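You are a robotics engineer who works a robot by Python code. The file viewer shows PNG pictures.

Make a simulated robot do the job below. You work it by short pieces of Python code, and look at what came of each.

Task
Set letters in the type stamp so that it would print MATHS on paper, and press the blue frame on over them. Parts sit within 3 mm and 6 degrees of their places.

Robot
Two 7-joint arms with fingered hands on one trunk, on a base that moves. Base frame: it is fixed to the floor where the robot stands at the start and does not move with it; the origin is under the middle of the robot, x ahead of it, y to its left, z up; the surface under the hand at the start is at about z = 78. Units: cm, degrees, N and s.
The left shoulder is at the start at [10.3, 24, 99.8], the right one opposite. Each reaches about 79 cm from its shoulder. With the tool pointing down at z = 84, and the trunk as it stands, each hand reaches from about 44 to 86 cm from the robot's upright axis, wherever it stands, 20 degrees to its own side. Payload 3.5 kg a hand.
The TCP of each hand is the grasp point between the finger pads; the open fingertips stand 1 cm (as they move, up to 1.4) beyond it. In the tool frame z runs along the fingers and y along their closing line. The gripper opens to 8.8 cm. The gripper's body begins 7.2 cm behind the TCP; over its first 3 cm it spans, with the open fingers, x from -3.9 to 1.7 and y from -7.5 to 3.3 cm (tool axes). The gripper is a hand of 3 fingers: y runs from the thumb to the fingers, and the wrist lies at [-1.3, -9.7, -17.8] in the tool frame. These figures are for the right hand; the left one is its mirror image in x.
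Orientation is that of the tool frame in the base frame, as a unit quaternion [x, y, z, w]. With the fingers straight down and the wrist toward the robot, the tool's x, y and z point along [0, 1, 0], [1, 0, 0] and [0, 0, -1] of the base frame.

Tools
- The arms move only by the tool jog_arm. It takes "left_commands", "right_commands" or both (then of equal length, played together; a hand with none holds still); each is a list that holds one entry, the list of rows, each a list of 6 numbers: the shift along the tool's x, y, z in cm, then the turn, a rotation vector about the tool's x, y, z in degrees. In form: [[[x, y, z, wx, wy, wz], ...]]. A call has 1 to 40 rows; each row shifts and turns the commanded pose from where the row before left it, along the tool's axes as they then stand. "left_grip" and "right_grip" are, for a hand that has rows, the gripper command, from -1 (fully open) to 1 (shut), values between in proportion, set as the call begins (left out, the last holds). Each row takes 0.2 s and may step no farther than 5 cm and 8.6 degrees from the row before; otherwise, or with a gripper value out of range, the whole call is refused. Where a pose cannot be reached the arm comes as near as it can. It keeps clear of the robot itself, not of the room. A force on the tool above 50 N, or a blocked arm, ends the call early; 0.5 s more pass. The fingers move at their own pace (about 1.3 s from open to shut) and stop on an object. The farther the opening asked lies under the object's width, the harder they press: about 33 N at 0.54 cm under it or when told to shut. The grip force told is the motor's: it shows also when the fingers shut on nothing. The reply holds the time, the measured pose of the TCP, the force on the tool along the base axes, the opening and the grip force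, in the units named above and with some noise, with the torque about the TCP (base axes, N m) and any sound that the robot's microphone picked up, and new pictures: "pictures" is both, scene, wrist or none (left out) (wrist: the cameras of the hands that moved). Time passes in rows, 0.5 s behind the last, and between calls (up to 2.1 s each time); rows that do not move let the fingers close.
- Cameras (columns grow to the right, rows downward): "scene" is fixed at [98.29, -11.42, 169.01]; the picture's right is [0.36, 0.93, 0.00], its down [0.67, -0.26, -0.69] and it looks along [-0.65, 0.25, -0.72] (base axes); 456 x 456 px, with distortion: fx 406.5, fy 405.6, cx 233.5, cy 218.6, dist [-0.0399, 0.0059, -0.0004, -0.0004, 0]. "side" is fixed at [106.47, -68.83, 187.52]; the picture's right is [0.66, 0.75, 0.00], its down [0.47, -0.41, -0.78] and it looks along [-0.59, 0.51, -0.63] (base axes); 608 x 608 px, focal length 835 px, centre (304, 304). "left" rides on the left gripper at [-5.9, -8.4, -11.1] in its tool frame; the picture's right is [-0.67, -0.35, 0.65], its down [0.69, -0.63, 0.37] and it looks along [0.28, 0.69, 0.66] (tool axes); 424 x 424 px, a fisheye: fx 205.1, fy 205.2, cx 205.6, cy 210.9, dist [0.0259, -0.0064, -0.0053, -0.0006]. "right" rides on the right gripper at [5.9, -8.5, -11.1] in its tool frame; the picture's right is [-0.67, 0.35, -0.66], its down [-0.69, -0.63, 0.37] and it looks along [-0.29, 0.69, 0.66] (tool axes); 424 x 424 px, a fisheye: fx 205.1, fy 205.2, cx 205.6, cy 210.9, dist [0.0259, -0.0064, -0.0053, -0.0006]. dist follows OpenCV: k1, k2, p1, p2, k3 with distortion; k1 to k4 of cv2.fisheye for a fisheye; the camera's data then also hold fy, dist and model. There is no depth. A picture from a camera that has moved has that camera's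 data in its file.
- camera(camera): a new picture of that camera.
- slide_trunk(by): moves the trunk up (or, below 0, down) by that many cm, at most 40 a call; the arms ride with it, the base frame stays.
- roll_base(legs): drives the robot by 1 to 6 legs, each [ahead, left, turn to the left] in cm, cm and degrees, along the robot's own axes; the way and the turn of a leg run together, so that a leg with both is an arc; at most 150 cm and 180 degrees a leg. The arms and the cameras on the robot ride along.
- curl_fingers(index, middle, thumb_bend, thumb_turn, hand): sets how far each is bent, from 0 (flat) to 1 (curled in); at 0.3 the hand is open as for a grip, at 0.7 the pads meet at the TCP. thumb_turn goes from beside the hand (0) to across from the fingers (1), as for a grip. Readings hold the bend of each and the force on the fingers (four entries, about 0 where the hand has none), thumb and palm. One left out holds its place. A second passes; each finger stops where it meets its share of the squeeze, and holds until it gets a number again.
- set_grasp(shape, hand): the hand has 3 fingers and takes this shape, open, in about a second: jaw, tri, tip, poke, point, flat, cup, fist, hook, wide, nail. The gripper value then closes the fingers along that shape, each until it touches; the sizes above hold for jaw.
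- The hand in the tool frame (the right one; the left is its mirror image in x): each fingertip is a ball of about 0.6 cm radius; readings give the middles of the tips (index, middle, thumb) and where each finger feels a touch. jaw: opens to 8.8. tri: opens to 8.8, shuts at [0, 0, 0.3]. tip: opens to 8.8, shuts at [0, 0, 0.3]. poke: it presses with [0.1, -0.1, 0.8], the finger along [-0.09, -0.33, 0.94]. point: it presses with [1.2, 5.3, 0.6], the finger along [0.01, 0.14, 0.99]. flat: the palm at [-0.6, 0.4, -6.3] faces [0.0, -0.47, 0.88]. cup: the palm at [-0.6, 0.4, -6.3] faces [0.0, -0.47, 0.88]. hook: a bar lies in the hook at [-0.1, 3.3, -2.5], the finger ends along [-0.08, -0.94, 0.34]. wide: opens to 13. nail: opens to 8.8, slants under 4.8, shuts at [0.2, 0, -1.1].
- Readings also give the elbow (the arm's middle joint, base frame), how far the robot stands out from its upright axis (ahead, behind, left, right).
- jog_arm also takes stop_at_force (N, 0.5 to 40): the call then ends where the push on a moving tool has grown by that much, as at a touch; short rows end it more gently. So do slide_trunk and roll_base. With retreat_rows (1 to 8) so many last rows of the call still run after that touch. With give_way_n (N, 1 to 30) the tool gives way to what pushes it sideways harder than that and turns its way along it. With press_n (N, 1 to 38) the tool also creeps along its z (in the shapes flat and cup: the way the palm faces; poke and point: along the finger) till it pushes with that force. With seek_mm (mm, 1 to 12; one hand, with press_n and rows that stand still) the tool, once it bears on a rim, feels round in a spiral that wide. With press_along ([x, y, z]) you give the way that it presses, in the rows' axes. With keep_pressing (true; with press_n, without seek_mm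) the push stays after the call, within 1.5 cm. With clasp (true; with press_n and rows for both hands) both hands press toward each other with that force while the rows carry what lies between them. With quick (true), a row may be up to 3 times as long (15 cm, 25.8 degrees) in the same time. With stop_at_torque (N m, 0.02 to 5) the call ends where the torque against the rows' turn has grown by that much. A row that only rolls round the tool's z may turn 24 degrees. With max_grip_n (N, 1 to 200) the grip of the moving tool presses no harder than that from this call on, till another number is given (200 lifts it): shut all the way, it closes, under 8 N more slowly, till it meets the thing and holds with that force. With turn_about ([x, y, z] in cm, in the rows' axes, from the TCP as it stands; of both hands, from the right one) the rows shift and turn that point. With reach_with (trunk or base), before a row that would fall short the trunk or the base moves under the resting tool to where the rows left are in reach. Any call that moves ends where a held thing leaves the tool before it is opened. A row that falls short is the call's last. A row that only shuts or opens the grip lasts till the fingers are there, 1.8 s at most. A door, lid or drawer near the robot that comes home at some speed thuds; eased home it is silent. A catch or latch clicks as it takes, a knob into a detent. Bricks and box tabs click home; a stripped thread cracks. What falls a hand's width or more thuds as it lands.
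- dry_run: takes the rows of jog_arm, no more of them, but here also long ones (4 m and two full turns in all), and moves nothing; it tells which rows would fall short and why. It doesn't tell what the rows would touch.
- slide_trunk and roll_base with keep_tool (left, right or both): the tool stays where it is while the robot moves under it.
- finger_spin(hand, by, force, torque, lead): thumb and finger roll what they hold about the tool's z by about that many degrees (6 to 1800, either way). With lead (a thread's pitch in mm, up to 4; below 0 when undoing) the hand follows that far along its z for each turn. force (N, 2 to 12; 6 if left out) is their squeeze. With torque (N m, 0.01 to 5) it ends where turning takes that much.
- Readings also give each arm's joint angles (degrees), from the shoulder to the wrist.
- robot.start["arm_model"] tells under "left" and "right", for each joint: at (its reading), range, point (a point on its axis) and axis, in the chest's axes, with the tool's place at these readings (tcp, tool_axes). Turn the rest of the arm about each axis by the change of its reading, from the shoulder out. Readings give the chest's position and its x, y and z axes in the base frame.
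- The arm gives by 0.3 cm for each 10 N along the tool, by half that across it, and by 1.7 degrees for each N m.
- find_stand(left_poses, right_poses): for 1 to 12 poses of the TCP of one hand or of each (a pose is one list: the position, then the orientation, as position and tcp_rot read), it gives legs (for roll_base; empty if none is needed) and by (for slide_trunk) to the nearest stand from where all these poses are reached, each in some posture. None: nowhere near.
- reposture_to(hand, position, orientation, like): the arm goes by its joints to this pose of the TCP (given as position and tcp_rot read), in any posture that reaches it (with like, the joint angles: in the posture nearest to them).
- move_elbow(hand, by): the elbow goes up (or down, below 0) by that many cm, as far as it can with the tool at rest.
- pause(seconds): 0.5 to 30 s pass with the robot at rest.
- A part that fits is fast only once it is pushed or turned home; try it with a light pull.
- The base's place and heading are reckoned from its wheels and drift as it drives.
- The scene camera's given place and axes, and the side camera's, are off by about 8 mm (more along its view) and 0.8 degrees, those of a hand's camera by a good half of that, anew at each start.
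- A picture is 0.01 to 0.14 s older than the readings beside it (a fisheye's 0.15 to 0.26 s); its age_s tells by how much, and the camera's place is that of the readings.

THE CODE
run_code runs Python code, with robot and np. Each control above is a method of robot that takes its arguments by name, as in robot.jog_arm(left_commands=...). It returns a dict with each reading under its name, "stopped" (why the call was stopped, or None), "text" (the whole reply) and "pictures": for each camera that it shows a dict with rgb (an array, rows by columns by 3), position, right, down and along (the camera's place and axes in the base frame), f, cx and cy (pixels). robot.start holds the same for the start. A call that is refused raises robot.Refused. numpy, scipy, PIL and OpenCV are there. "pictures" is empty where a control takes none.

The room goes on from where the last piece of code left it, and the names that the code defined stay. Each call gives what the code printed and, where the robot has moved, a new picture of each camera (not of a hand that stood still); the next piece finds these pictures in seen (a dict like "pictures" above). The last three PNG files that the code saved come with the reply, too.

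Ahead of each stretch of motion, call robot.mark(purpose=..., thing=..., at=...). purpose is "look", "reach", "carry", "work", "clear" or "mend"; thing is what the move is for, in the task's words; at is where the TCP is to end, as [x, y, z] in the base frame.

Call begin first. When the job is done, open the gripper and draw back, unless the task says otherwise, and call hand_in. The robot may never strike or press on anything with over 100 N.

Request:
begin()

```text
The code runs in /workdir/runs/start0.
t: 0.0
left_position: [38.48, 40.79, 112.03]
left_tcp_rot: [0.707, 0.707, 0.0, 0.0]
left_force: [-0.3, 0.0, 0.5]
left_wrist_torque: [0.03, -0.01, -0.01]
left_grip_width: 8.78
left_grasp_force: 0.1
left_shape: jaw
left_bend: [0.3, 0.3, 0.3, 0.97]
left_finger forces: [0.1, 0.0, 0.0, 0.0, 0.1, 0.0]
left_fingertips: [[-0.44, 4.91, 0.16], [0.93, 4.94, 0.32], [0.09, -5.0, 0.06]]
left_joint angles: [-7.8, 101.5, 83.6, 107.3, 152.9, -134.5, 79.5]
left_elbow: [13.43, 52.95, 108.2]
right_position: [53.93, -2.87, 110.94]
right_tcp_rot: [0.707, 0.707, 0.0, -0.001]
right_force: [0.5, 0.1, 1.3]
right_wrist_torque: [0.03, 0.01, -0.01]
right_grip_width: 8.74
right_grasp_force: 0.1
right_shape: jaw
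right_bend: [0.3, 0.3, 0.3, 0.97]
right_finger forces: [0.0, 0.1, 0.1, 0.1, 0.1, 0.1]
right_fingertips: [[0.49, 4.93, 0.2], [-0.86, 5.02, 0.33], [-0.05, -5.01, 0.1]]
right_joint angles: [147.9, 52.3, -84.8, 92.4, -117.7, 106.1, -141.6]
right_elbow: [34.3, -30.5, 122.83]
trunk travel left (down, up): [-10.0, 35.5]
robot x, y, heading: [-0.47, 0.16, -0.1]
stands out: [60.4, 24.1, 59.6, 36.6]
chest position: [7.22, 0.09, 100.88]
chest axes: [[0.945, -0.0004, -0.3271], [0.0, 1.0, -0.0014], [0.3271, 0.0013, 0.945]]
at 0 s; pictures: scene, right, left, side
```

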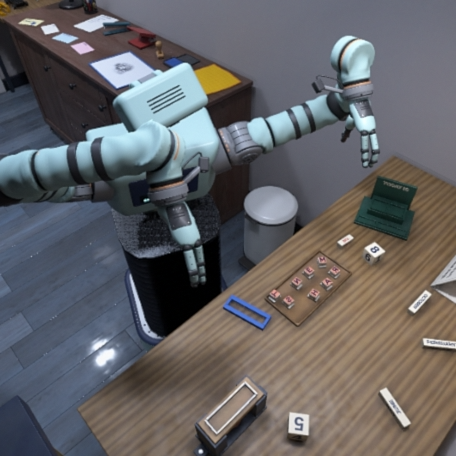

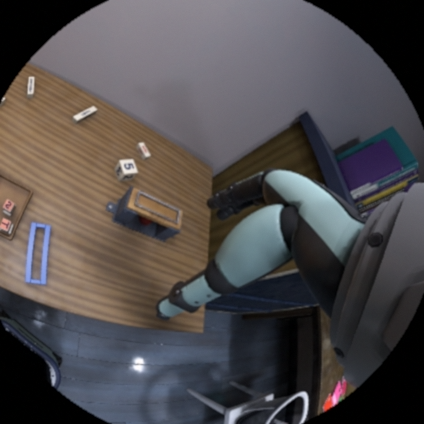

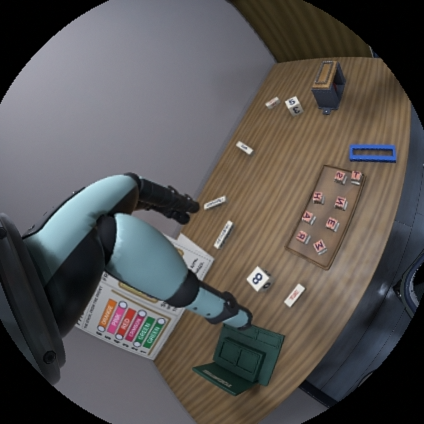

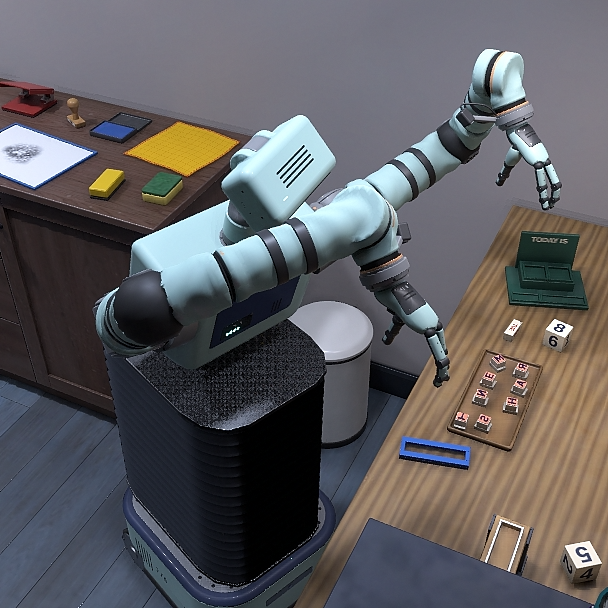

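```python
import numpy as np, cv2
from PIL import Image
S=robot.start
print(S.keys())
for k,p in S['pictures'].items():
    print(k,{a:(b if a!='rgb' else b.shape) for a,b in p.items()})
    Image.fromarray(p['rgb']).save(f'st_{k}.png')
print(S['arm_model'])
def crop(p,x0,y0,x1,y1,s,name):
    im=p['rgb'] if isinstance(p,dict) else p
    c=cv2.resize(im[y0:y1,x0:x1],None,fx=s,fy=s,interpolation=cv2.INTER_CUBIC)
    Image.fromarray(c).save(name); return c
P=S['pictures']
crop(P['side'],390,330,608,608,5,'a.png')
crop(P['scene'],180,230,380,456,5,'b.png')
crop(P['left'],270,50,424,280,5,'c.png')
```

```text
dict_keys(['stopped', 'text', 't', 'left_position', 'left_tcp_rot', 'left_force', 'left_wrist_torque', 'left_grip_width', 'left_grasp_force', 'left_shape', 'left_bend', 'left_finger forces', 'left_fingertips', 'left_joint angles', 'left_elbow', 'right_position', 'right_tcp_rot', 'right_force', 'right_wrist_torque', 'right_grip_width', 'right_grasp_force', 'right_shape', 'right_bend', 'right_finger forces', 'right_fingertips', 'right_joint angles', 'right_elbow', 'trunk travel left (down, up)', 'robot x, y, heading', 'stands out', 'chest position', 'chest axes', 'pictures', 'arm_model'])
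scene {'position': array([ 98.29, -11.42, 169.01]), 'right': array([0.3621, 0.9321, 0.    ]), 'down': array([ 0.6712, -0.2608, -0.6939]), 'along': array([-0.6468,  0.2513, -0.7201]), 'f': 406.5, 'cx': 233.5, 'cy': 218.6, 'fy': 405.6, 'dist': array([-0.0399,  0.0059, -0.0004, -0.0004,  0.    ]), 'model': 'radial', 'age_s': 0.078, 'rgb': (456, 456, 3)}
right {'position': array([ 45.67,   3.02, 121.77]), 'right': array([ 0.349 , -0.6693,  0.6559]), 'down': array([-0.6295, -0.686 , -0.365 ]), 'along': array([ 0.6942, -0.2855, -0.6607]), 'f': 205.1, 'cx': 205.6, 'cy': 210.9, 'fy': 205.2, 'dist': array([ 0.0259, -0.0064, -0.0053, -0.0006]), 'model': 'fisheye', 'age_s': 0.201, 'rgb': (424, 424, 3)}
left {'position': array([ 30.17,  35.1 , 122.91]), 'right': array([-0.35  , -0.6694, -0.6552]), 'down': array([-0.6282,  0.6867, -0.3659]), 'along': array([ 0.6948,  0.2835, -0.661 ]), 'f': 205.1, 'cx': 205.6, 'cy': 210.9, 'fy': 205.2, 'dist': array([ 0.0259, -0.0064, -0.0053, -0.0006]), 'model': 'fisheye', 'age_s': 0.191, 'rgb': (424, 424, 3)}
side {'position': array([106.47, -68.83, 187.52]), 'right': array([0.6574, 0.7536, 0.    ]), 'down': array([ 0.4731, -0.4127, -0.7784]), 'along': array([-0.5865,  0.5117, -0.6278]), 'f': 835.2, 'cx': 304.0, 'cy': 304.0, 'age_s': 0.048, 'rgb': (608, 608, 3)}
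{'left': {'at': [-7.85, 101.5, 83.59, 107.33, 152.94, -134.5, 79.52], 'range': [[-66.0, 170.0], [-23.0, 147.0], [-147.0, 147.0], [2.0, 144.0], [-164.0, 164.0], [-164.0, 164.0], [-172.0, 172.0]], 'point': [[3.59, 17.17, 0.05], [3.31, 23.9, 0.07], [3.18, 32.75, 1.9], [3.57, 52.84, 8.89], [5.89, 51.03, 18.02], [10.46, 41.79, 34.5], [15.04, 41.8, 31.45]], 'axis': [[0.0015, -0.955, -0.2967], [0.9911, 0.041, -0.1267], [0.0147, -0.9794, -0.2015], [0.9702, 0.0628, -0.2342], [-0.2354, 0.475, -0.8479], [-0.8888, -0.1565, -0.4308], [-0.8317, -0.001, 0.5552]], 'slides': [False, False, False, False, False, False, False], 'tcp': [25.48, 40.55, 20.91], 'tool_axes': [[0.0002, 1.0, 0.0021], [0.944, -0.0008, 0.3301], [0.3301, 0.0019, -0.9439]]}, 'right': {'at': [147.92, 52.27, -84.76, 92.45, -117.65, 106.07, -141.65], 'range': [[-66.0, 170.0], [-23.0, 147.0], [-147.0, 147.0], [2.0, 144.0], [-164.0, 164.0], [-164.0, 164.0], [-172.0, 172.0]], 'point': [[3.6, -17.44, 0.0], [4.65, -23.09, 3.52], [8.55, -26.21, 11.05], [18.29, -30.78, 29.4], [21.46, -22.97, 33.98], [25.47, -4.51, 38.55], [30.04, -4.5, 35.5]], 'axis': [[-0.0007, -0.9557, 0.2943], [0.8493, -0.1559, -0.5044], [0.4316, -0.3451, 0.8334], [-0.8735, 0.0707, 0.4816], [0.2065, 0.9498, 0.2351], [0.1163, 0.6804, -0.7236], [0.8312, 0.0018, -0.556]], 'slides': [False, False, False, False, False, False, False], 'tcp': [40.47, -3.2, 24.95], 'tool_axes': [[-0.001, 1.0, 0.0017], [0.9443, 0.0004, 0.3292], [0.3292, 0.0019, -0.9443]]}}
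at 0 s; pictures: a.png, b.png, c.png
```

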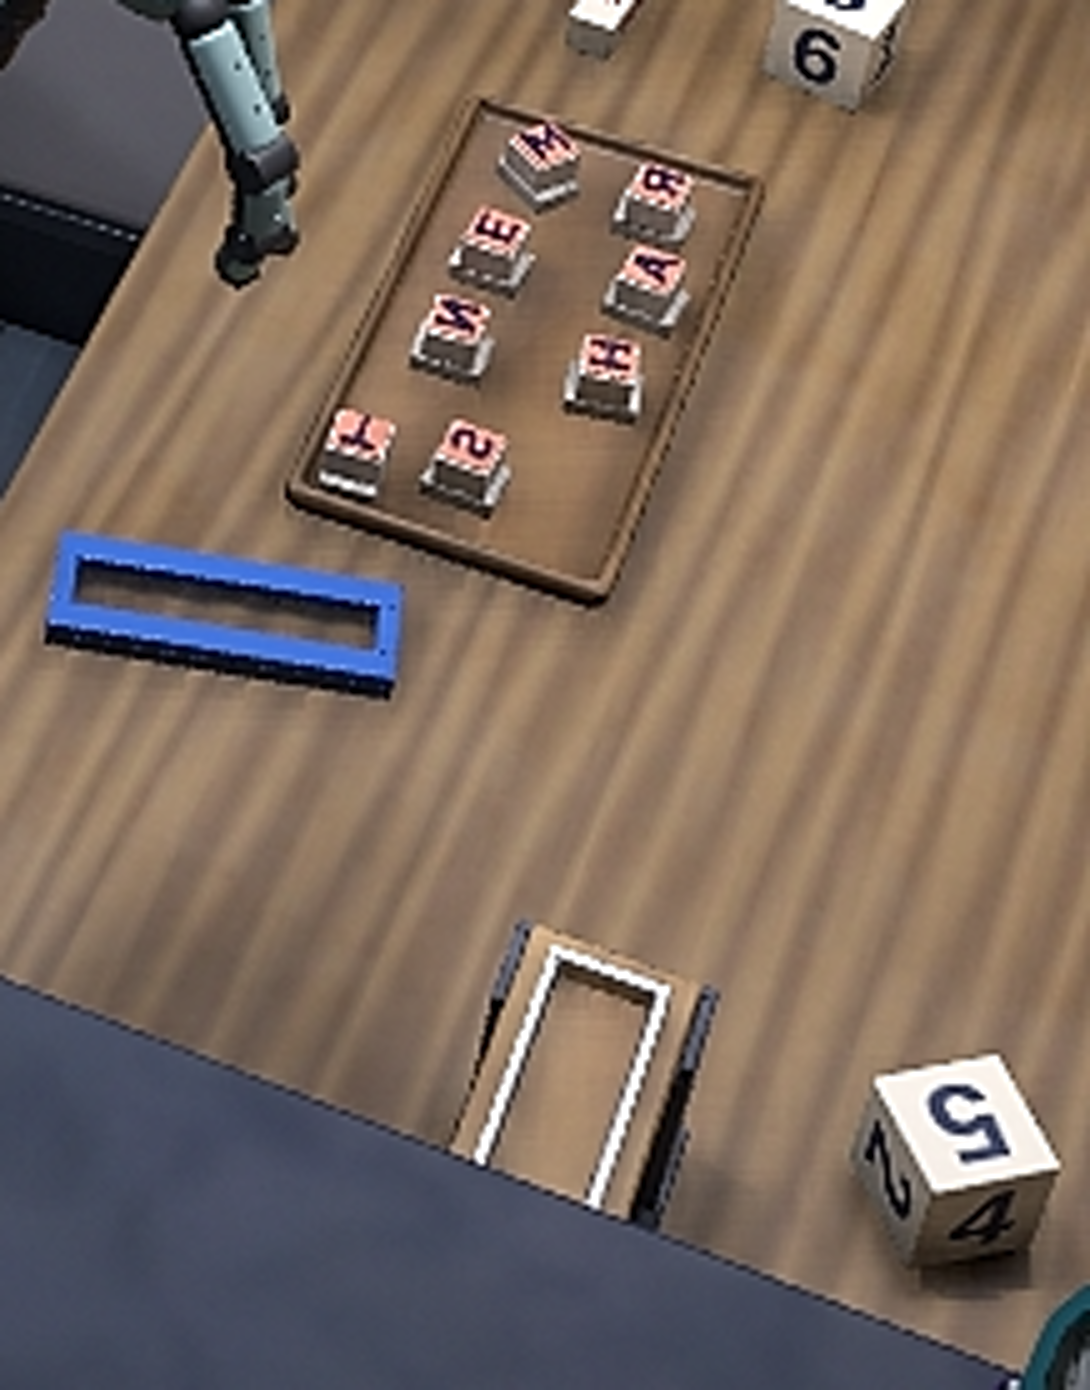

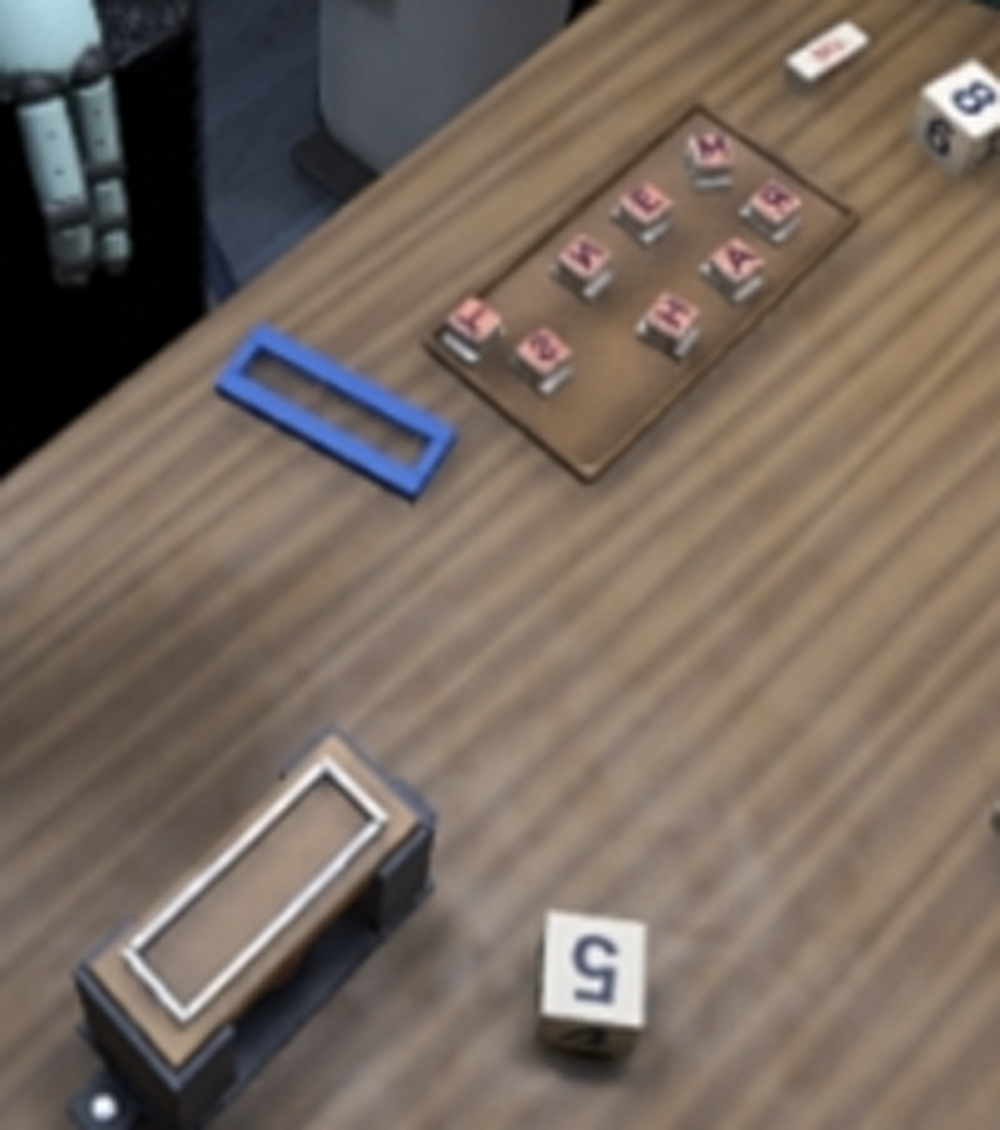

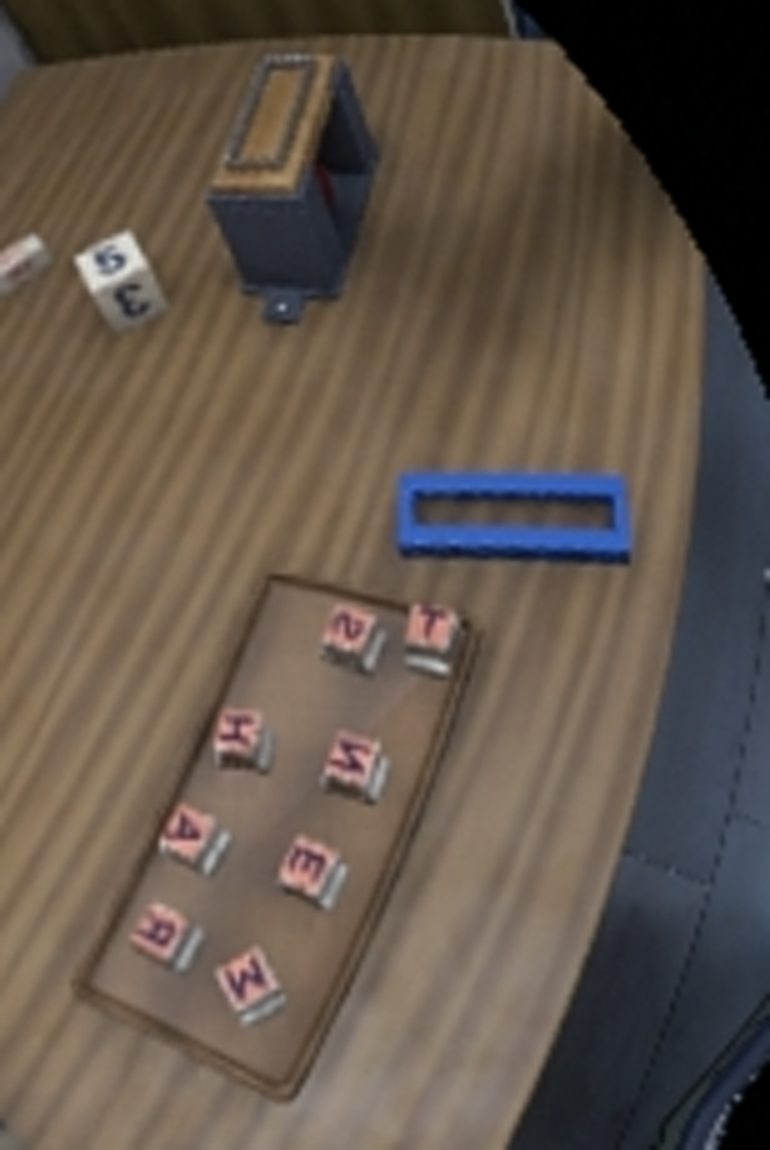

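```python
from scipy.spatial.transform import Rotation as Rot
from scipy.optimize import least_squares
def avg(cam,n=6):
    ps=[]
    for i in range(n):
        r=robot.camera(camera=cam)
        ps.append(r['pictures'][cam] if 'pictures' in r else r)
    p=dict(ps[-1]); p['rgb']=np.clip(np.mean([q['rgb'].astype(float) for q in ps],0)+.5,0,255).astype(np.uint8)
    for k in ['position','right','down','along']:
        p[k]=np.mean([q[k] for q in ps],0)
    return p
def Rm(p): 
    R=np.array([p['right'],p['down'],p['along']]); u,s,vt=np.linalg.svd(R); return u@vt
def proj(p,X):
    X=np.atleast_2d(np.array(X,float)); c=(X-p['position'])@Rm(p).T
    fx=p['f'];fy=p.get('fy',fx); m=p.get('model')
    if m=='fisheye':
        r=np.hypot(c[:,0],c[:,1]); th=np.arctan2(r,c[:,2]); k=p['dist']
        td=th*(1+k[0]*th**2+k[1]*th**4+k[2]*th**6+k[3]*th**8)
        x=c[:,0]/np.maximum(r,1e-9)*td; y=c[:,1]/np.maximum(r,1e-9)*td
    else:
        x=c[:,0]/c[:,2];y=c[:,1]/c[:,2]
        if m=='radial':
            k1,k2,p1,p2,k3=p['dist']; r2=x*x+y*y; d=1+k1*r2+k2*r2**2+k3*r2**3
            x,y=x*d+2*p1*x*y+p2*(r2+2*x*x), y*d+p1*(r2+2*y*y)+2*p2*x*y
    return np.stack([fx*x+p['cx'],fy*y+p['cy']],1)
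def ray(p,uv):
    uv=np.atleast_2d(np.array(uv,float)); fx=p['f'];fy=p.get('fy',fx); m=p.get('model')
    x=(uv[:,0]-p['cx'])/fx; y=(uv[:,1]-p['cy'])/fy
    if m=='fisheye':
        td=np.hypot(x,y); th=td.copy(); k=p['dist']
        for i in range(30): th=td/(1+k[0]*th**2+k[1]*th**4+k[2]*th**6+k[3]*th**8)
        s=np.sin(th)/np.maximum(td,1e-9); c=np.stack([x*s,y*s,np.cos(th)],1)
    else:
        if m=='radial':
            q=cv2.undistortPoints(np.stack([x,y],1)[:,None,:],np.eye(3),np.array(p['dist']))[:,0]; x,y=q[:,0],q[:,1]
        c=np.stack([x,y,np.ones_like(x)],1); c/=np.linalg.norm(c,axis=1)[:,None]
    return c@Rm(p)
def onz(p,uv,z):
    d=ray(p,uv); t=(z-p['position'][2])/d[:,2]; return p['position']+d*t[:,None]
def tri(obs):
    A=np.zeros((3,3));b=np.zeros(3)
    for p,uv in obs:
        d=ray(p,uv)[0]; M=np.eye(3)-np.outer(d,d); A+=M; b+=M@p['position']
    X=np.linalg.solve(A,b)
    return X,[np.round(proj(p,X)[0]-uv,1) for p,uv in obs]
def ortho(p,cx,cy,z,hx,hy,ppc=40,name=None,grid=True):
    # top view: image up = +x, image left = +y
    H=int(2*hx*ppc);W=int(2*hy*ppc)
    xs=cx+hx-(np.arange(H)+.5)/ppc; ys=cy+hy-(np.arange(W)+.5)/ppc
    Y,X=np.meshgrid(ys,xs); uv=proj(p,np.stack([X.ravel(),Y.ravel(),np.full(X.size,z)],1)).reshape(H,W,2).astype(np.float32)
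    im=cv2.remap(p['rgb'],uv[...,0],uv[...,1],cv2.INTER_CUBIC)
    if grid:
        for x in range(int(np.ceil(cx-hx)),int(cx+hx)+1):
            r=int((cx+hx-x)*ppc); cv2.line(im,(0,r),(10,r),(255,255,0),1); cv2.putText(im,str(x),(12,r+4),0,.4,(255,255,0),1)
        for y in range(int(np.ceil(cy-hy)),int(cy+hy)+1):
            c=int((cy+hy-y)*ppc); cv2.line(im,(c,0),(c,10),(255,255,0),1); cv2.putText(im,str(y),(c-8,22),0,.4,(255,255,0),1)
        for x in range(int(np.ceil(cx-hx)),int(cx+hx)+1):
            for y in range(int(np.ceil(cy-hy)),int(cy+hy)+1):
                cv2.circle(im,(int((cy+hy-y)*ppc),int((cx+hx-x)*ppc)),1,(0,255,255),-1)
    if name: Image.fromarray(im).save(name)
    return im
A0={c:avg(c,6) for c in ['scene','side','left','right']}
crop(A0['right'],0,130,200,300,6,'a.png')
crop(A0['side'],440,340,560,460,9,'b.png')
crop(A0['scene'],185,365,285,456,10,'c.png')
```

```text
at 0 s; pictures: a.png, b.png, c.png
```

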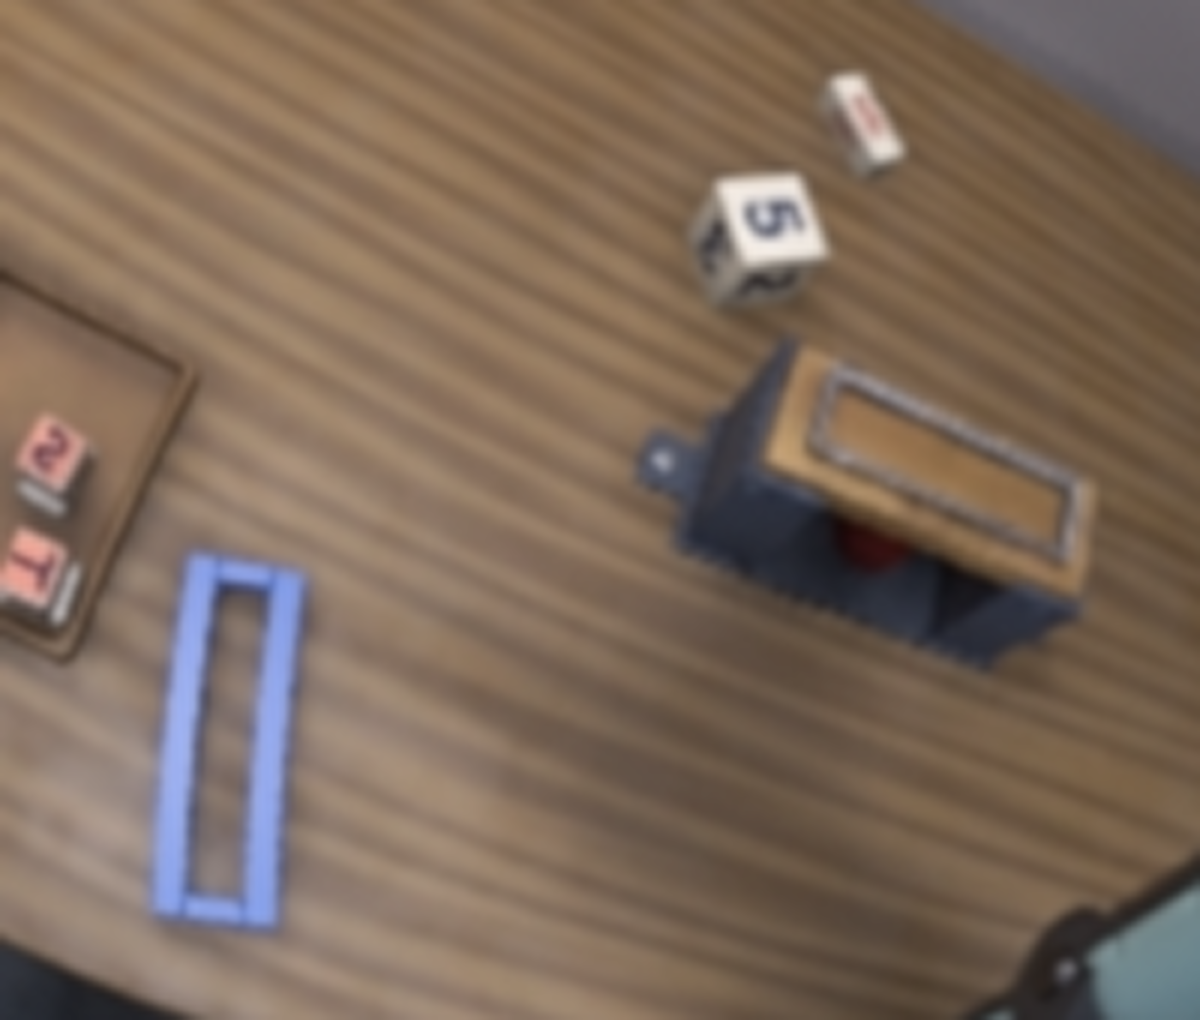

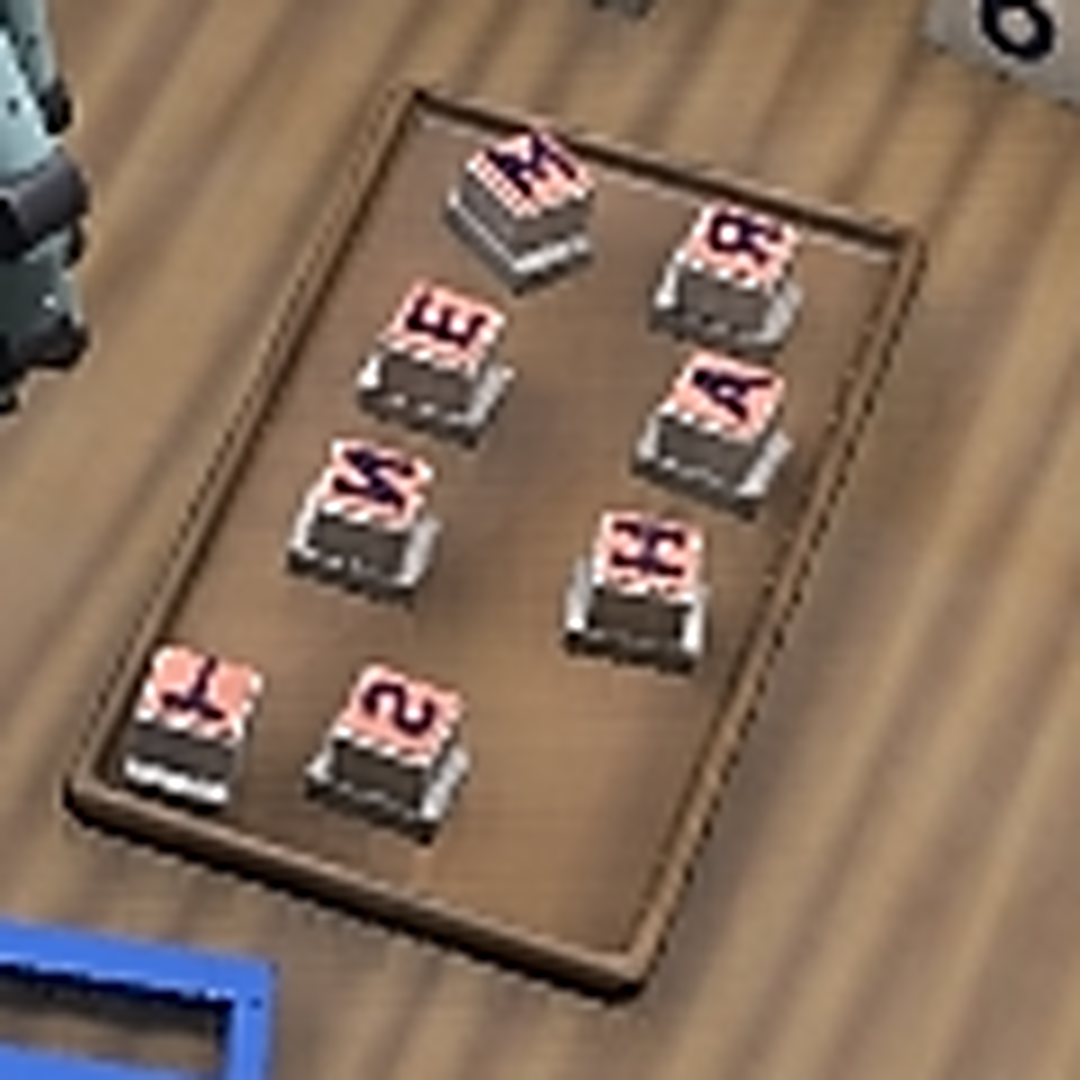

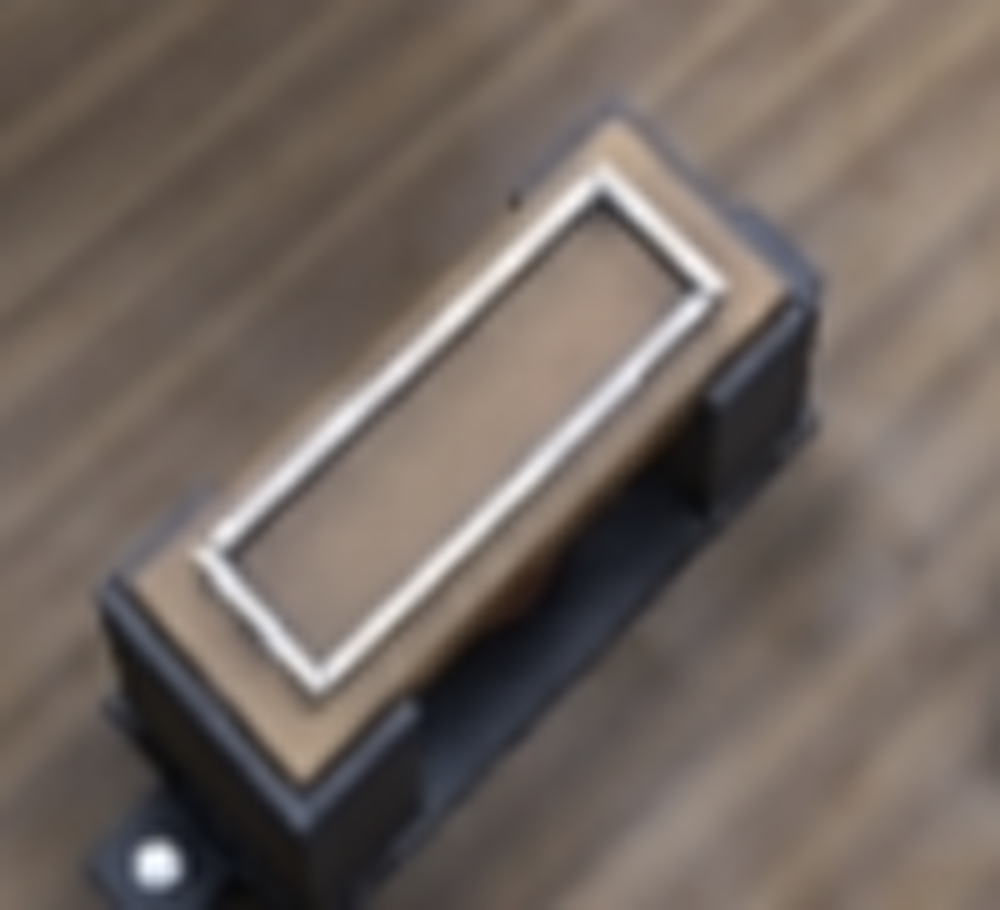

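```python
def cp(x0,y0,s): return lambda X,Y: np.array([x0+(X+.5)/s-.5,y0+(Y+.5)/s-.5])
sc10=cp(185,365,10); r6=cp(0,130,6); sd5=cp(390,330,5); l5=cp(270,50,5); sc5=cp(180,230,5); sd9=cp(440,340,9)
obs0={
'rA':dict(scene=sc10(600,178),right=r6(815,443),side=sd5(557,952),left=l5(282,165)),
'rB':dict(scene=sc10(712,287),right=r6(838,373),side=sd5(664,993),left=l5(230,160)),
'rC':dict(scene=sc10(317,680),right=r6(1078,485),left=l5(268,60)),
'rD':dict(scene=sc10(210,555),right=r6(1066,553),left=l5(313,60)),
'f1':dict(scene=sc5(262,324),side=sd5(63,532),right=r6(153,915),left=l5(630,547)),
'f2':dict(scene=sc5(457,432),side=sd5(403,587),right=r6(192,553),left=l5(398,543)),
'f3':dict(scene=sc5(412,492),side=sd5(393,677),right=r6(308,570),left=l5(398,475)),
'f4':dict(scene=sc5(216,378),side=sd5(46,620),right=r6(278,927),left=l5(627,476)),
'T':dict(scene=sc5(474,317),side=sd9(198,692),right=r6(30,568),left=l5(432,624)),
'S':dict(scene=sc5(542,350),side=sd9(402,710),right=r6(52,452),left=l5(348,628)),
'N':dict(scene=sc5(583,258),side=sd9(375,482),left=l5(350,756)),
'H':dict(scene=sc5(673,313),side=sd9(648,552),left=l5(238,730)),
'E':dict(scene=sc5(646,203),side=sd9(447,322),left=l5(304,862)),
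'A':dict(scene=sc5(737,259),side=sd9(727,390),left=l5(186,830)),
'R':dict(scene=sc5(775,200),side=sd9(744,238),left=l5(157,927)),
'M':dict(scene=sc5(709,150),side=sd9(531,171),left=l5(246,978)),
'five':dict(scene=sc5(595,968),side=sd5(967,1122),right=r6(772,217),left=l5(108,260)),
}
for k,o in obs0.items():
    X,e=tri([(A0[c],uv) for c,uv in o.items()]); print(k,X.round(2),dict(zip(o,e)))
ortho(A0['side'],50,23,80,9,14,38,'a.png'); ortho(A0['left'],50,23,80,9,14,38,'b.png'); ortho(A0['scene'],50,23,80,9,14,38,'c.png');
```

```text
rA [68.87  2.17 87.2 ] {'scene': array([-1.1,  2. ]), 'right': array([-0.4,  0.4]), 'side': array([ 1.1, -2.7]), 'left': array([0.2, 0.2])}
rB [71.75  3.28 87.35] {'scene': array([-1.5,  2.2]), 'right': array([ 0.1, -0.5]), 'side': array([ 0.7, -3.3]), 'left': array([0.4, 0.7])}
rC [75.59 -6.03 87.69] {'scene': array([-0. , -0.1]), 'right': array([ 0.3, -0.3]), 'left': array([0.2, 0.2])}
rD [72.8  -7.13 87.65] {'scene': array([0.3, 0. ]), 'right': array([ 0.2, -0.1]), 'left': array([0.2, 0. ])}
f1 [44.02  8.64 79.89] {'scene': array([-2.2,  2.5]), 'side': array([ 2.4, -2.8]), 'right': array([-1.6,  0.2]), 'left': array([0.2, 0.3])}
f2 [53.27 15.48 79.75] {'scene': array([-2. ,  2.3]), 'side': array([ 1.8, -2.3]), 'right': array([-1.5, -0.3]), 'left': array([0.2, 0.1])}
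f3 [55.67 12.19 79.85] {'scene': array([-1.3,  2.7]), 'side': array([ 2.1, -2.6]), 'right': array([-1.8,  0.4]), 'left': array([ 0.6, -0.4])}
f4 [46.34  5.35 79.92] {'scene': array([-2.,  3.]), 'side': array([ 2.3, -3.1]), 'right': array([-2.1,  1.4]), 'left': array([-0.2, -0.2])}
T [48.5  18.51 81.4 ] {'scene': array([-2. ,  2.6]), 'side': array([ 1.7, -2.5]), 'right': array([-1.9, -0.2]), 'left': array([0.1, 0. ])}
S [51.45 20.98 81.33] {'scene': array([-1.7,  2.4]), 'side': array([ 1.4, -1.7]), 'right': array([-2.1, -0.6]), 'left': array([ 0.3, -0.3])}
N [47.04 25.6  81.37] {'scene': array([-1.4,  1.6]), 'side': array([ 1.6, -2.5]), 'left': array([0.3, 0.8])}
H [51.78 28.16 81.4 ] {'scene': array([-1.9,  1.9]), 'side': array([ 1.5, -2.9]), 'left': array([-0.2,  0.8])}
E [45.14 30.23 81.5 ] {'scene': array([-1.7,  1.6]), 'side': array([ 1.9, -2.5]), 'left': array([0.2, 0.9])}
A [50.06 32.92 81.47] {'scene': array([-1.8,  1.7]), 'side': array([ 1.6, -2.6]), 'left': array([-0.1,  0.8])}
R [47.59 36.63 81.65] {'scene': array([-1.7,  1.7]), 'side': array([ 1.5, -2.6]), 'left': array([-0.2,  0.8])}
M [43.27 35.17 81.45] {'scene': array([-1.5,  1.8]), 'side': array([ 1.5, -2.7]), 'left': array([-0. ,  0.8])}
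five [78.78  9.85 82.46] {'scene': array([-1.3,  2.1]), 'side': array([ 1.2, -3.1]), 'right': array([ 0.2, -0.8]), 'left': array([1. , 0.7])}
at 0 s; pictures: a.png, b.png, c.png
```

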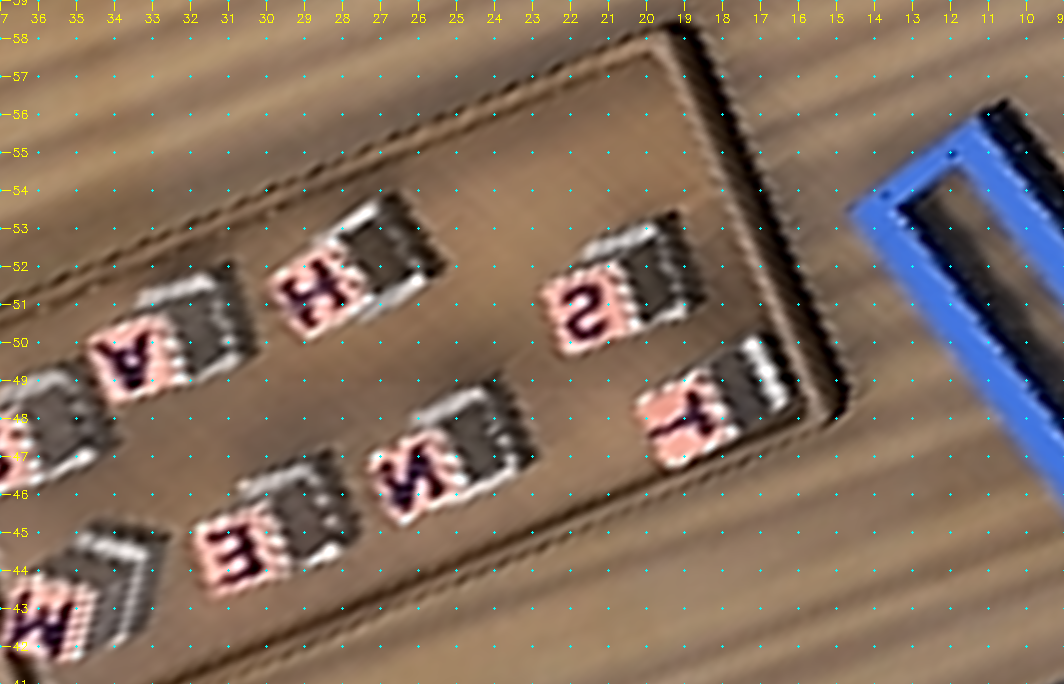

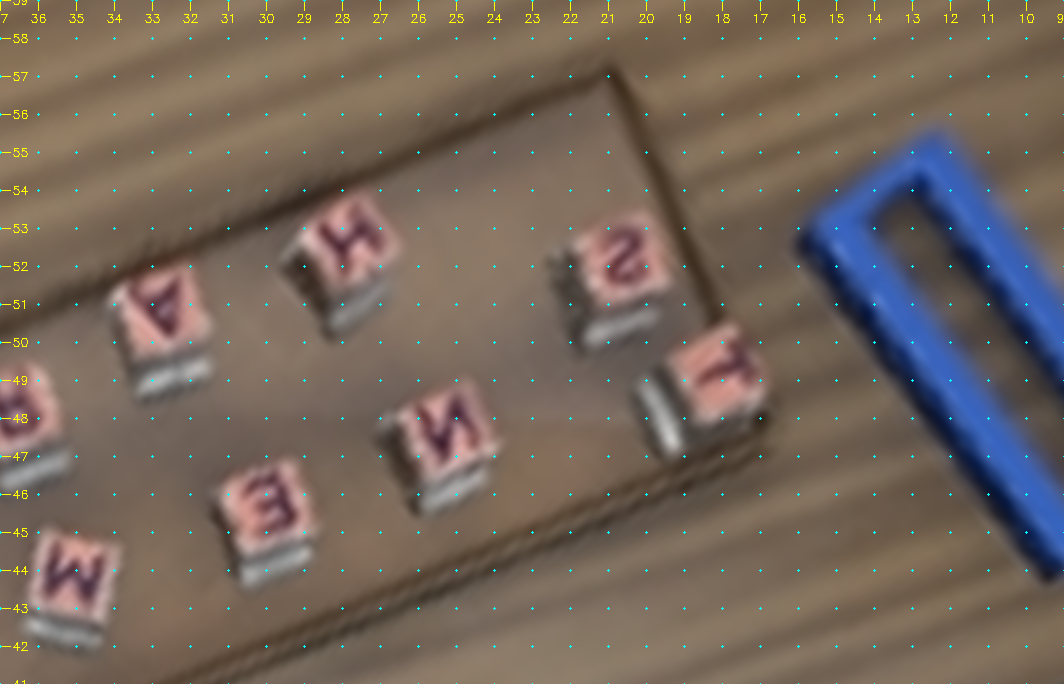

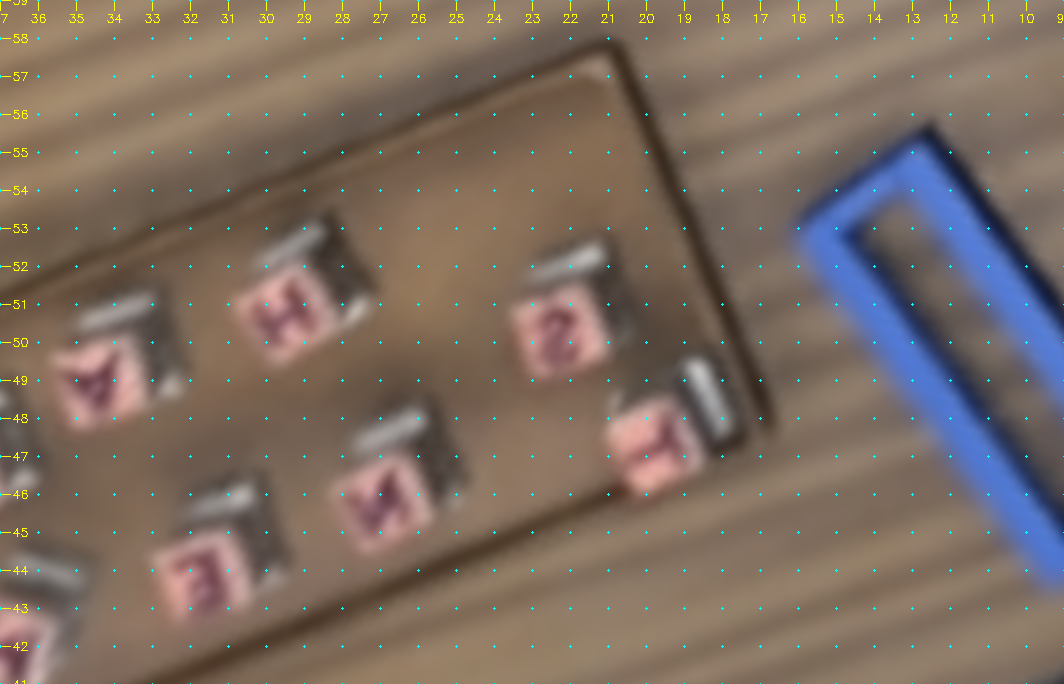

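```python
def Rdown(yaw):
    a=np.radians(yaw); y=np.array([np.cos(a),np.sin(a),0]); z=np.array([0,0,-1.]); x=np.cross(y,z)
    return np.stack([x,y,z],1)
def pose(p,yaw): return list(map(float,p))+Rot.from_matrix(Rdown(yaw)).as_quat().tolist()
print(pose([0,0,0],0))
pl=[pose([43.3,35.2,80.5],-10),pose([50,33,80.5],15),pose([48.5,18.5,80.5],112),pose([51.8,28,80.5],32),pose([51.4,21,80.5],15),
    pose([70.7,1.8,88.5],22.5),pose([73.8,-5.6,88.5],22.5),pose([73.8,-5.6,95],22.5),pose([49.8,10.4,79.5],-53.5)]
for i,q in enumerate(pl):
    print(i,robot.find_stand(left_poses=[q])['text'][:300]); print('   R',robot.find_stand(right_poses=[q])['text'][:300])
print('all L',robot.find_stand(left_poses=pl))
print('all R',robot.find_stand(right_poses=pl))
# table edge and cabinet
print('table edge scene',onz(A0['scene'],[[78,408],[250,272],[395,156]],78.7).round(1))
print('table right',onz(A0['right'],[[204,332],[213,170],[100,313]],78.7).round(1))
for z in [120,130,140]: print('cab',z,onz(A0['side'],[[370,518],[325,608],[590,606]],z).round(1).tolist())
```

```text
[0.0, 0.0, 0.0, 0.7071067811865475, 0.7071067811865475, 0.0, 0.0]
0 legs: []
by: 0.0
   R legs: [[0.0, 7.5, 0.0], [0.0, 0.0, 15.0]]
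by: -10.0
1 legs: []
by: 0.0
   R legs: [[0.0, 7.5, 0.0], [0.0, 0.0, 15.0]]
by: 0.0
2 legs: []
by: 0.0
   R legs: [[0.0, 0.0, 15.0]]
by: 0.0
3 legs: []
by: 0.0
   R legs: [[7.5, 7.5, 0.0]]
by: 0.0
4 legs: []
by: 0.0
   R legs: [[0.0, 7.5, 0.0]]
by: 0.0
5 legs: [[7.5, -7.5, 0.0]]
by: 0.0
   R legs: [[7.5, 0.0, 0.0]]
by: 0.0
6 legs: [[15.0, -7.5, 0.0]]
by: 0.0
   R legs: [[7.5, 0.0, 0.0]]
by: 0.0
7 legs: [[15.0, -15.0, 0.0]]
by: 0.0
   R legs: [[7.5, 7.5, 0.0]]
by: 0.0
8 legs: []
by: 0.0
   R legs: [[0.0, 7.5, 0.0]]
by: 0.0
all L {'stopped': None, 'text': 'legs: [[15.0, -15.0, 0.0]]\nby: 10.0', 'legs': [[15.0, -15.0, 0.0]], 'by': 10.0, 'pictures': {}}
all R {'stopped': None, 'text': 'legs: [[0.0, 7.5, 0.0], [0.0, 0.0, 15.0]]\nby: -10.0', 'legs': [[0.0, 7.5, 0.0], [0.0, 0.0, 15.0]], 'by': -10.0, 'pictures': {}}
table edge scene [[ 57.9 -31.6  78.7]
 [ 37.8  16.9  78.7]
 [  8.9  86.7  78.7]]
table right [[ 58.6 -31.8  78.7]
 [109.5 -10.1  78.7]
 [ 49.2  -6.4  78.7]]
cab 120 [[72.7, -30.8, 120.0], [77.0, -40.6, 120.0], [92.3, -22.8, 120.0]]
cab 130 [[77.7, -36.5, 130.0], [81.4, -44.8, 130.0], [94.4, -29.6, 130.0]]
cab 140 [[82.7, -42.1, 140.0], [85.7, -49.0, 140.0], [96.5, -36.4, 140.0]]
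at 0 s; pictures: scene, side
```

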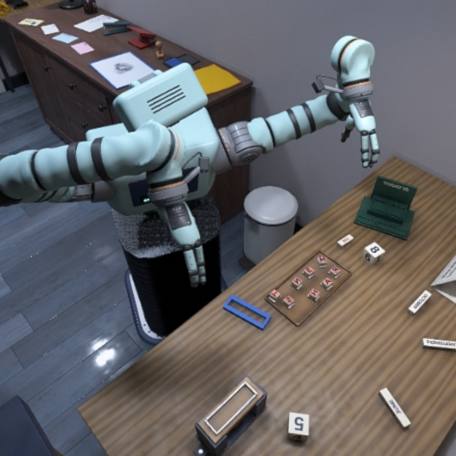

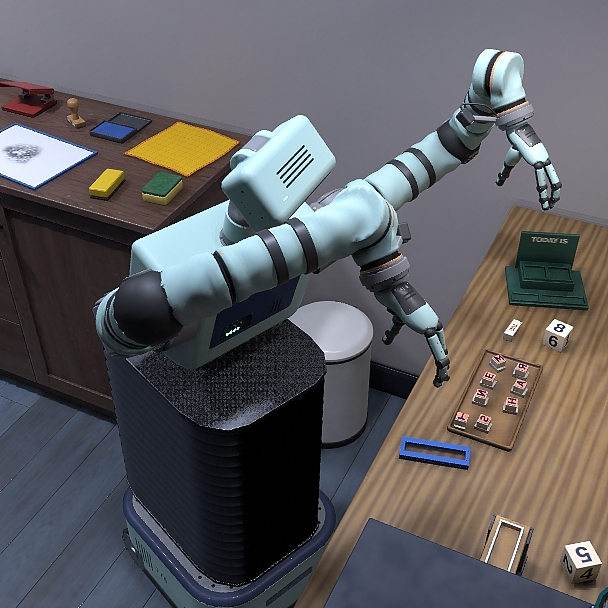

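```python
AM=S['arm_model']
def fk(hand,q):
    m=AM[hand]; R=np.eye(3); t=np.zeros(3); pts=[]
    for i in range(7):
        a=np.array(m['axis'][i]); a=a/np.linalg.norm(a); p=np.array(m['point'][i])
        pts.append(R@p+t)
        Ri=Rot.from_rotvec(a*np.radians(q[i]-m['at'][i])).as_matrix()
        t=t+R@(p-Ri@p); R=R@Ri
    return R@np.array(m['tcp'])+t, R@np.array(m['tool_axes']).T, np.array(pts)
chestP0=np.array(S['chest position']); chestR0=np.array(S['chest axes']).T
b0=np.array(S['robot x, y, heading'])
def Rz(a): return Rot.from_euler('z',a,degrees=True).as_matrix()
def chest_at(x,y,h):
    Rr=Rz(h-b0[2]); return Rr@(chestP0-np.array([b0[0],b0[1],0]))+np.array([x,y,0]), Rr@chestR0
def ik(hand,P_,R_,cP,cR,q0,wm=0.002):
    rng=np.array(AM[hand]['range']); pc=cR.T@(np.array(P_)-cP); Rc=cR.T@R_
    mid=rng.mean(1); half=(rng[:,1]-rng[:,0])/2
    def f(q):
        p,R,_=fk(hand,q); return np.r_[p-pc, 20*Rot.from_matrix(R@Rc.T).as_rotvec(), wm*(q-q0), 0.1*((q-mid)/half)**6]
    s=least_squares(f,np.clip(q0,rng[:,0]+.1,rng[:,1]-.1),bounds=(rng[:,0],rng[:,1]))
    return s.x,np.linalg.norm(s.fun[:6]),cR@fk(hand,s.x)[2][3]+cP
nv=np.array([np.cos(np.radians(22.5)),np.sin(np.radians(22.5)),0]); tv=np.array([-nv[1],nv[0],0])
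tg=[('st+',[72,-2,97],22.5),('S',[51.4,21,80.5],15),('st-',[73.8,-5.6,88.5],22.5),('H',[51.8,28,80.5],32),('T',[48.5,18.5,80.5],112),('st',[72,-2,88.5],22.5),('A',[50,33,80.5],15),('M',[43.3,35.2,80.5],-10),('Mup',[43.3,35.2,90],-10),('st',[70.7,1.8,88.5],22.5),('F',[49.8,10.4,79.5],126.5)]
for (n,t,h) in [(5,0,22.5),(5,5,22.5),(8,3,22.5),(3,6,22.5)]:
    xy=n*nv+t*tv; cP,cR=chest_at(xy[0],xy[1],h); q=np.array(AM['right']['at']); print(n,t,h,xy.round(1))
    for nm,p,yw in tg:
        q,e,el=ik('right',p,Rdown(yw),cP,cR,q); print('  ',nm,q.round(0),round(e,2),el.round(0))
```

```text
5 0 22.5 [4.6 1.9 0. ]
   st+ [ 127.   89.  -95.  105. -115.   76. -154.] 0.0 [ 49. -31. 113.]
   S [ 124.   38. -100.  117. -146.   95.  -89.] 0.0 [ 54.  -6. 110.]
   st- [ 119.   92. -101.  107. -117.   60. -148.] 0.0 [ 48. -33. 111.]
   H [ 123.   32.  -99.  104. -141.   79. -102.] 0.0 [ 53.  -3. 110.]
   T [ 147.   41. -140.  113. -148.  -18.  -98.] 0.0 [ 50.  -8. 120.]
   st [ 148.   81. -137.  109. -112.   46. -132.] 0.0 [ 48. -29. 117.]
   A [ 140.   12. -115.   88. -115.   71.  -84.] 0.0 [ 45.   6. 115.]
   M [ 142.   -3. -110.   73. -108.   94.  -78.] 0.0 [ 39.  11. 112.]
   Mup [ 150.    4. -104.   72. -107.  103.  -89.] 0.0 [ 39.   9. 117.]
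   st [ 134.   81. -117.  111. -120.   58. -130.] 0.0 [ 50. -28. 115.]
   F [ 146.   51. -147.  116. -156.  -32. -106.] 0.0 [ 51. -13. 120.]
5 5 22.5 [2.7 6.5 0. ]
   st+ [ 127.   94.  -97.  102. -111.   73. -162.] 0.0 [ 45. -29. 113.]
   S [ 121.   47. -100.  124. -149.   94.  -91.] 0.0 [ 53.  -6. 110.]
   st- [ 116.   96. -100.  102. -111.   57. -158.] 0.0 [ 45. -30. 110.]
   H [ 121.   41.  -99.  112. -144.   80. -103.] 0.0 [ 53.  -3. 109.]
   T [ 147.   49. -144.  117. -153.  -21.  -99.] 0.0 [ 48.  -8. 120.]
   st [ 146.   88. -135.  106. -108.   46. -144.] 0.0 [ 45. -27. 115.]
   A [ 138.   22. -114.   98. -123.   72.  -82.] 0.0 [ 46.   7. 115.]
   M [ 141.    7. -109.   87. -113.   93.  -71.] 0.0 [ 41.  13. 114.]
   Mup [ 148.   14. -104.   87. -110.  102.  -83.] 0.0 [ 40.  10. 119.]
   st [ 132.   87. -116.  109. -117.   56. -139.] 0.0 [ 47. -26. 113.]
   F [ 142.   60. -147.  114. -164.  -40. -102.] 1.4 [ 50. -14. 118.]
8 3 22.5 [6.2 5.8 0. ]
   st+ [ 129.   97.  -96.  111. -114.   76. -157.] 0.0 [ 48. -31. 113.]
   S [ 124.   43. -100.  127. -149.   98.  -86.] 0.0 [ 56.  -5. 111.]
   st- [ 119.  100. -102.  112. -116.   59. -152.] 0.0 [ 47. -32. 111.]
   H [ 123.   37.  -99.  115. -145.   83.  -98.] 0.0 [ 56.  -2. 110.]
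   T [ 148.   48. -141.  122. -150.  -14. -103.] 0.0 [ 51.  -8. 121.]
   st [ 148.   92. -134.  115. -116.   52. -138.] 0.0 [ 48. -29. 115.]
   A [ 139.   19. -111.  100. -124.   77.  -79.] 0.0 [ 49.   7. 115.]
   M [ 141.    4. -106.   87. -114.   97.  -70.] 0.0 [ 43.  13. 113.]
   Mup [ 149.   10. -100.   86. -112.  106.  -82.] 0.0 [ 42.  10. 119.]
   st [ 133.   90. -115.  117. -123.   60. -134.] 0.0 [ 50. -28. 113.]
   F [ 145.   59. -147.  122. -164.  -30. -104.] 1.19 [ 53. -14. 119.]
3 6 22.5 [0.5 6.7 0. ]
   st+ [ 126.   91.  -96.   96. -109.   71. -165.] 0.0 [ 44. -28. 113.]
   S [ 120.   50. -100.  121. -149.   92.  -94.] 0.0 [ 51.  -8. 110.]
   st- [ 114.   94.  -97.   96. -108.   56. -162.] 0.0 [ 44. -29. 110.]
   H [ 119.   43.  -97.  109. -144.   78. -107.] 0.0 [ 51.  -4. 109.]
   T [ 146.   49. -145.  112. -154.  -25.  -97.] 0.0 [ 46.  -8. 120.]
   st [ 143.   86. -135.  100. -102.   44. -148.] 0.0 [ 44. -26. 115.]
   A [ 138.   23. -116.   96. -122.   70.  -84.] 0.0 [ 44.   6. 115.]
   M [ 140.    8. -111.   86. -113.   91.  -73.] 0.0 [ 39.  12. 114.]
   Mup [ 148.   15. -106.   85. -110.  100.  -85.] 0.0 [ 39.  10. 119.]
   st [ 131.   85. -116.  103. -113.   54. -143.] 0.0 [ 45. -25. 113.]
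   F [ 141.   60. -147.  110. -164.  -44. -100.] 1.13 [ 48. -14. 118.]
at 0 s; pictures: none, as the robot has not moved
```

```python
for nm,a,b in [('bin lid',(270,204),(335,325)),('base corner',(150,345),(212,606))]:
    print(nm,tri([(A0['scene'],a),(A0['side'],b)]))
print(onz(A0['side'],[[335,447],[372,420],[333,520],[300,590],[125,520]],0).round(1))
print(onz(A0['side'],[[335,500],[212,590],[125,500]],20).round(1))
```

```text
bin lid (array([-19.85278185,  52.42531079,  39.65441094]), [array([0.1, 1.1]), array([-0.6, -1.7])])
base corner (array([ 13.0543069 , -15.23574476,  13.04928549]), [array([-0.1, -0.4]), array([0.4, 0.7])])
[[-12.1  46.7   0. ]
 [-12.6  62.6  -0. ]
 [  6.6  28.7   0. ]
 [ 16.8   8.1   0. ]
 [-30.4 -13.8   0. ]]
[[ 13.2  22.7  20. ]
 [ 13.4 -15.   20. ]
 [-20.9 -16.5  20. ]]
at 0 s; pictures: none, as the robot has not moved
```

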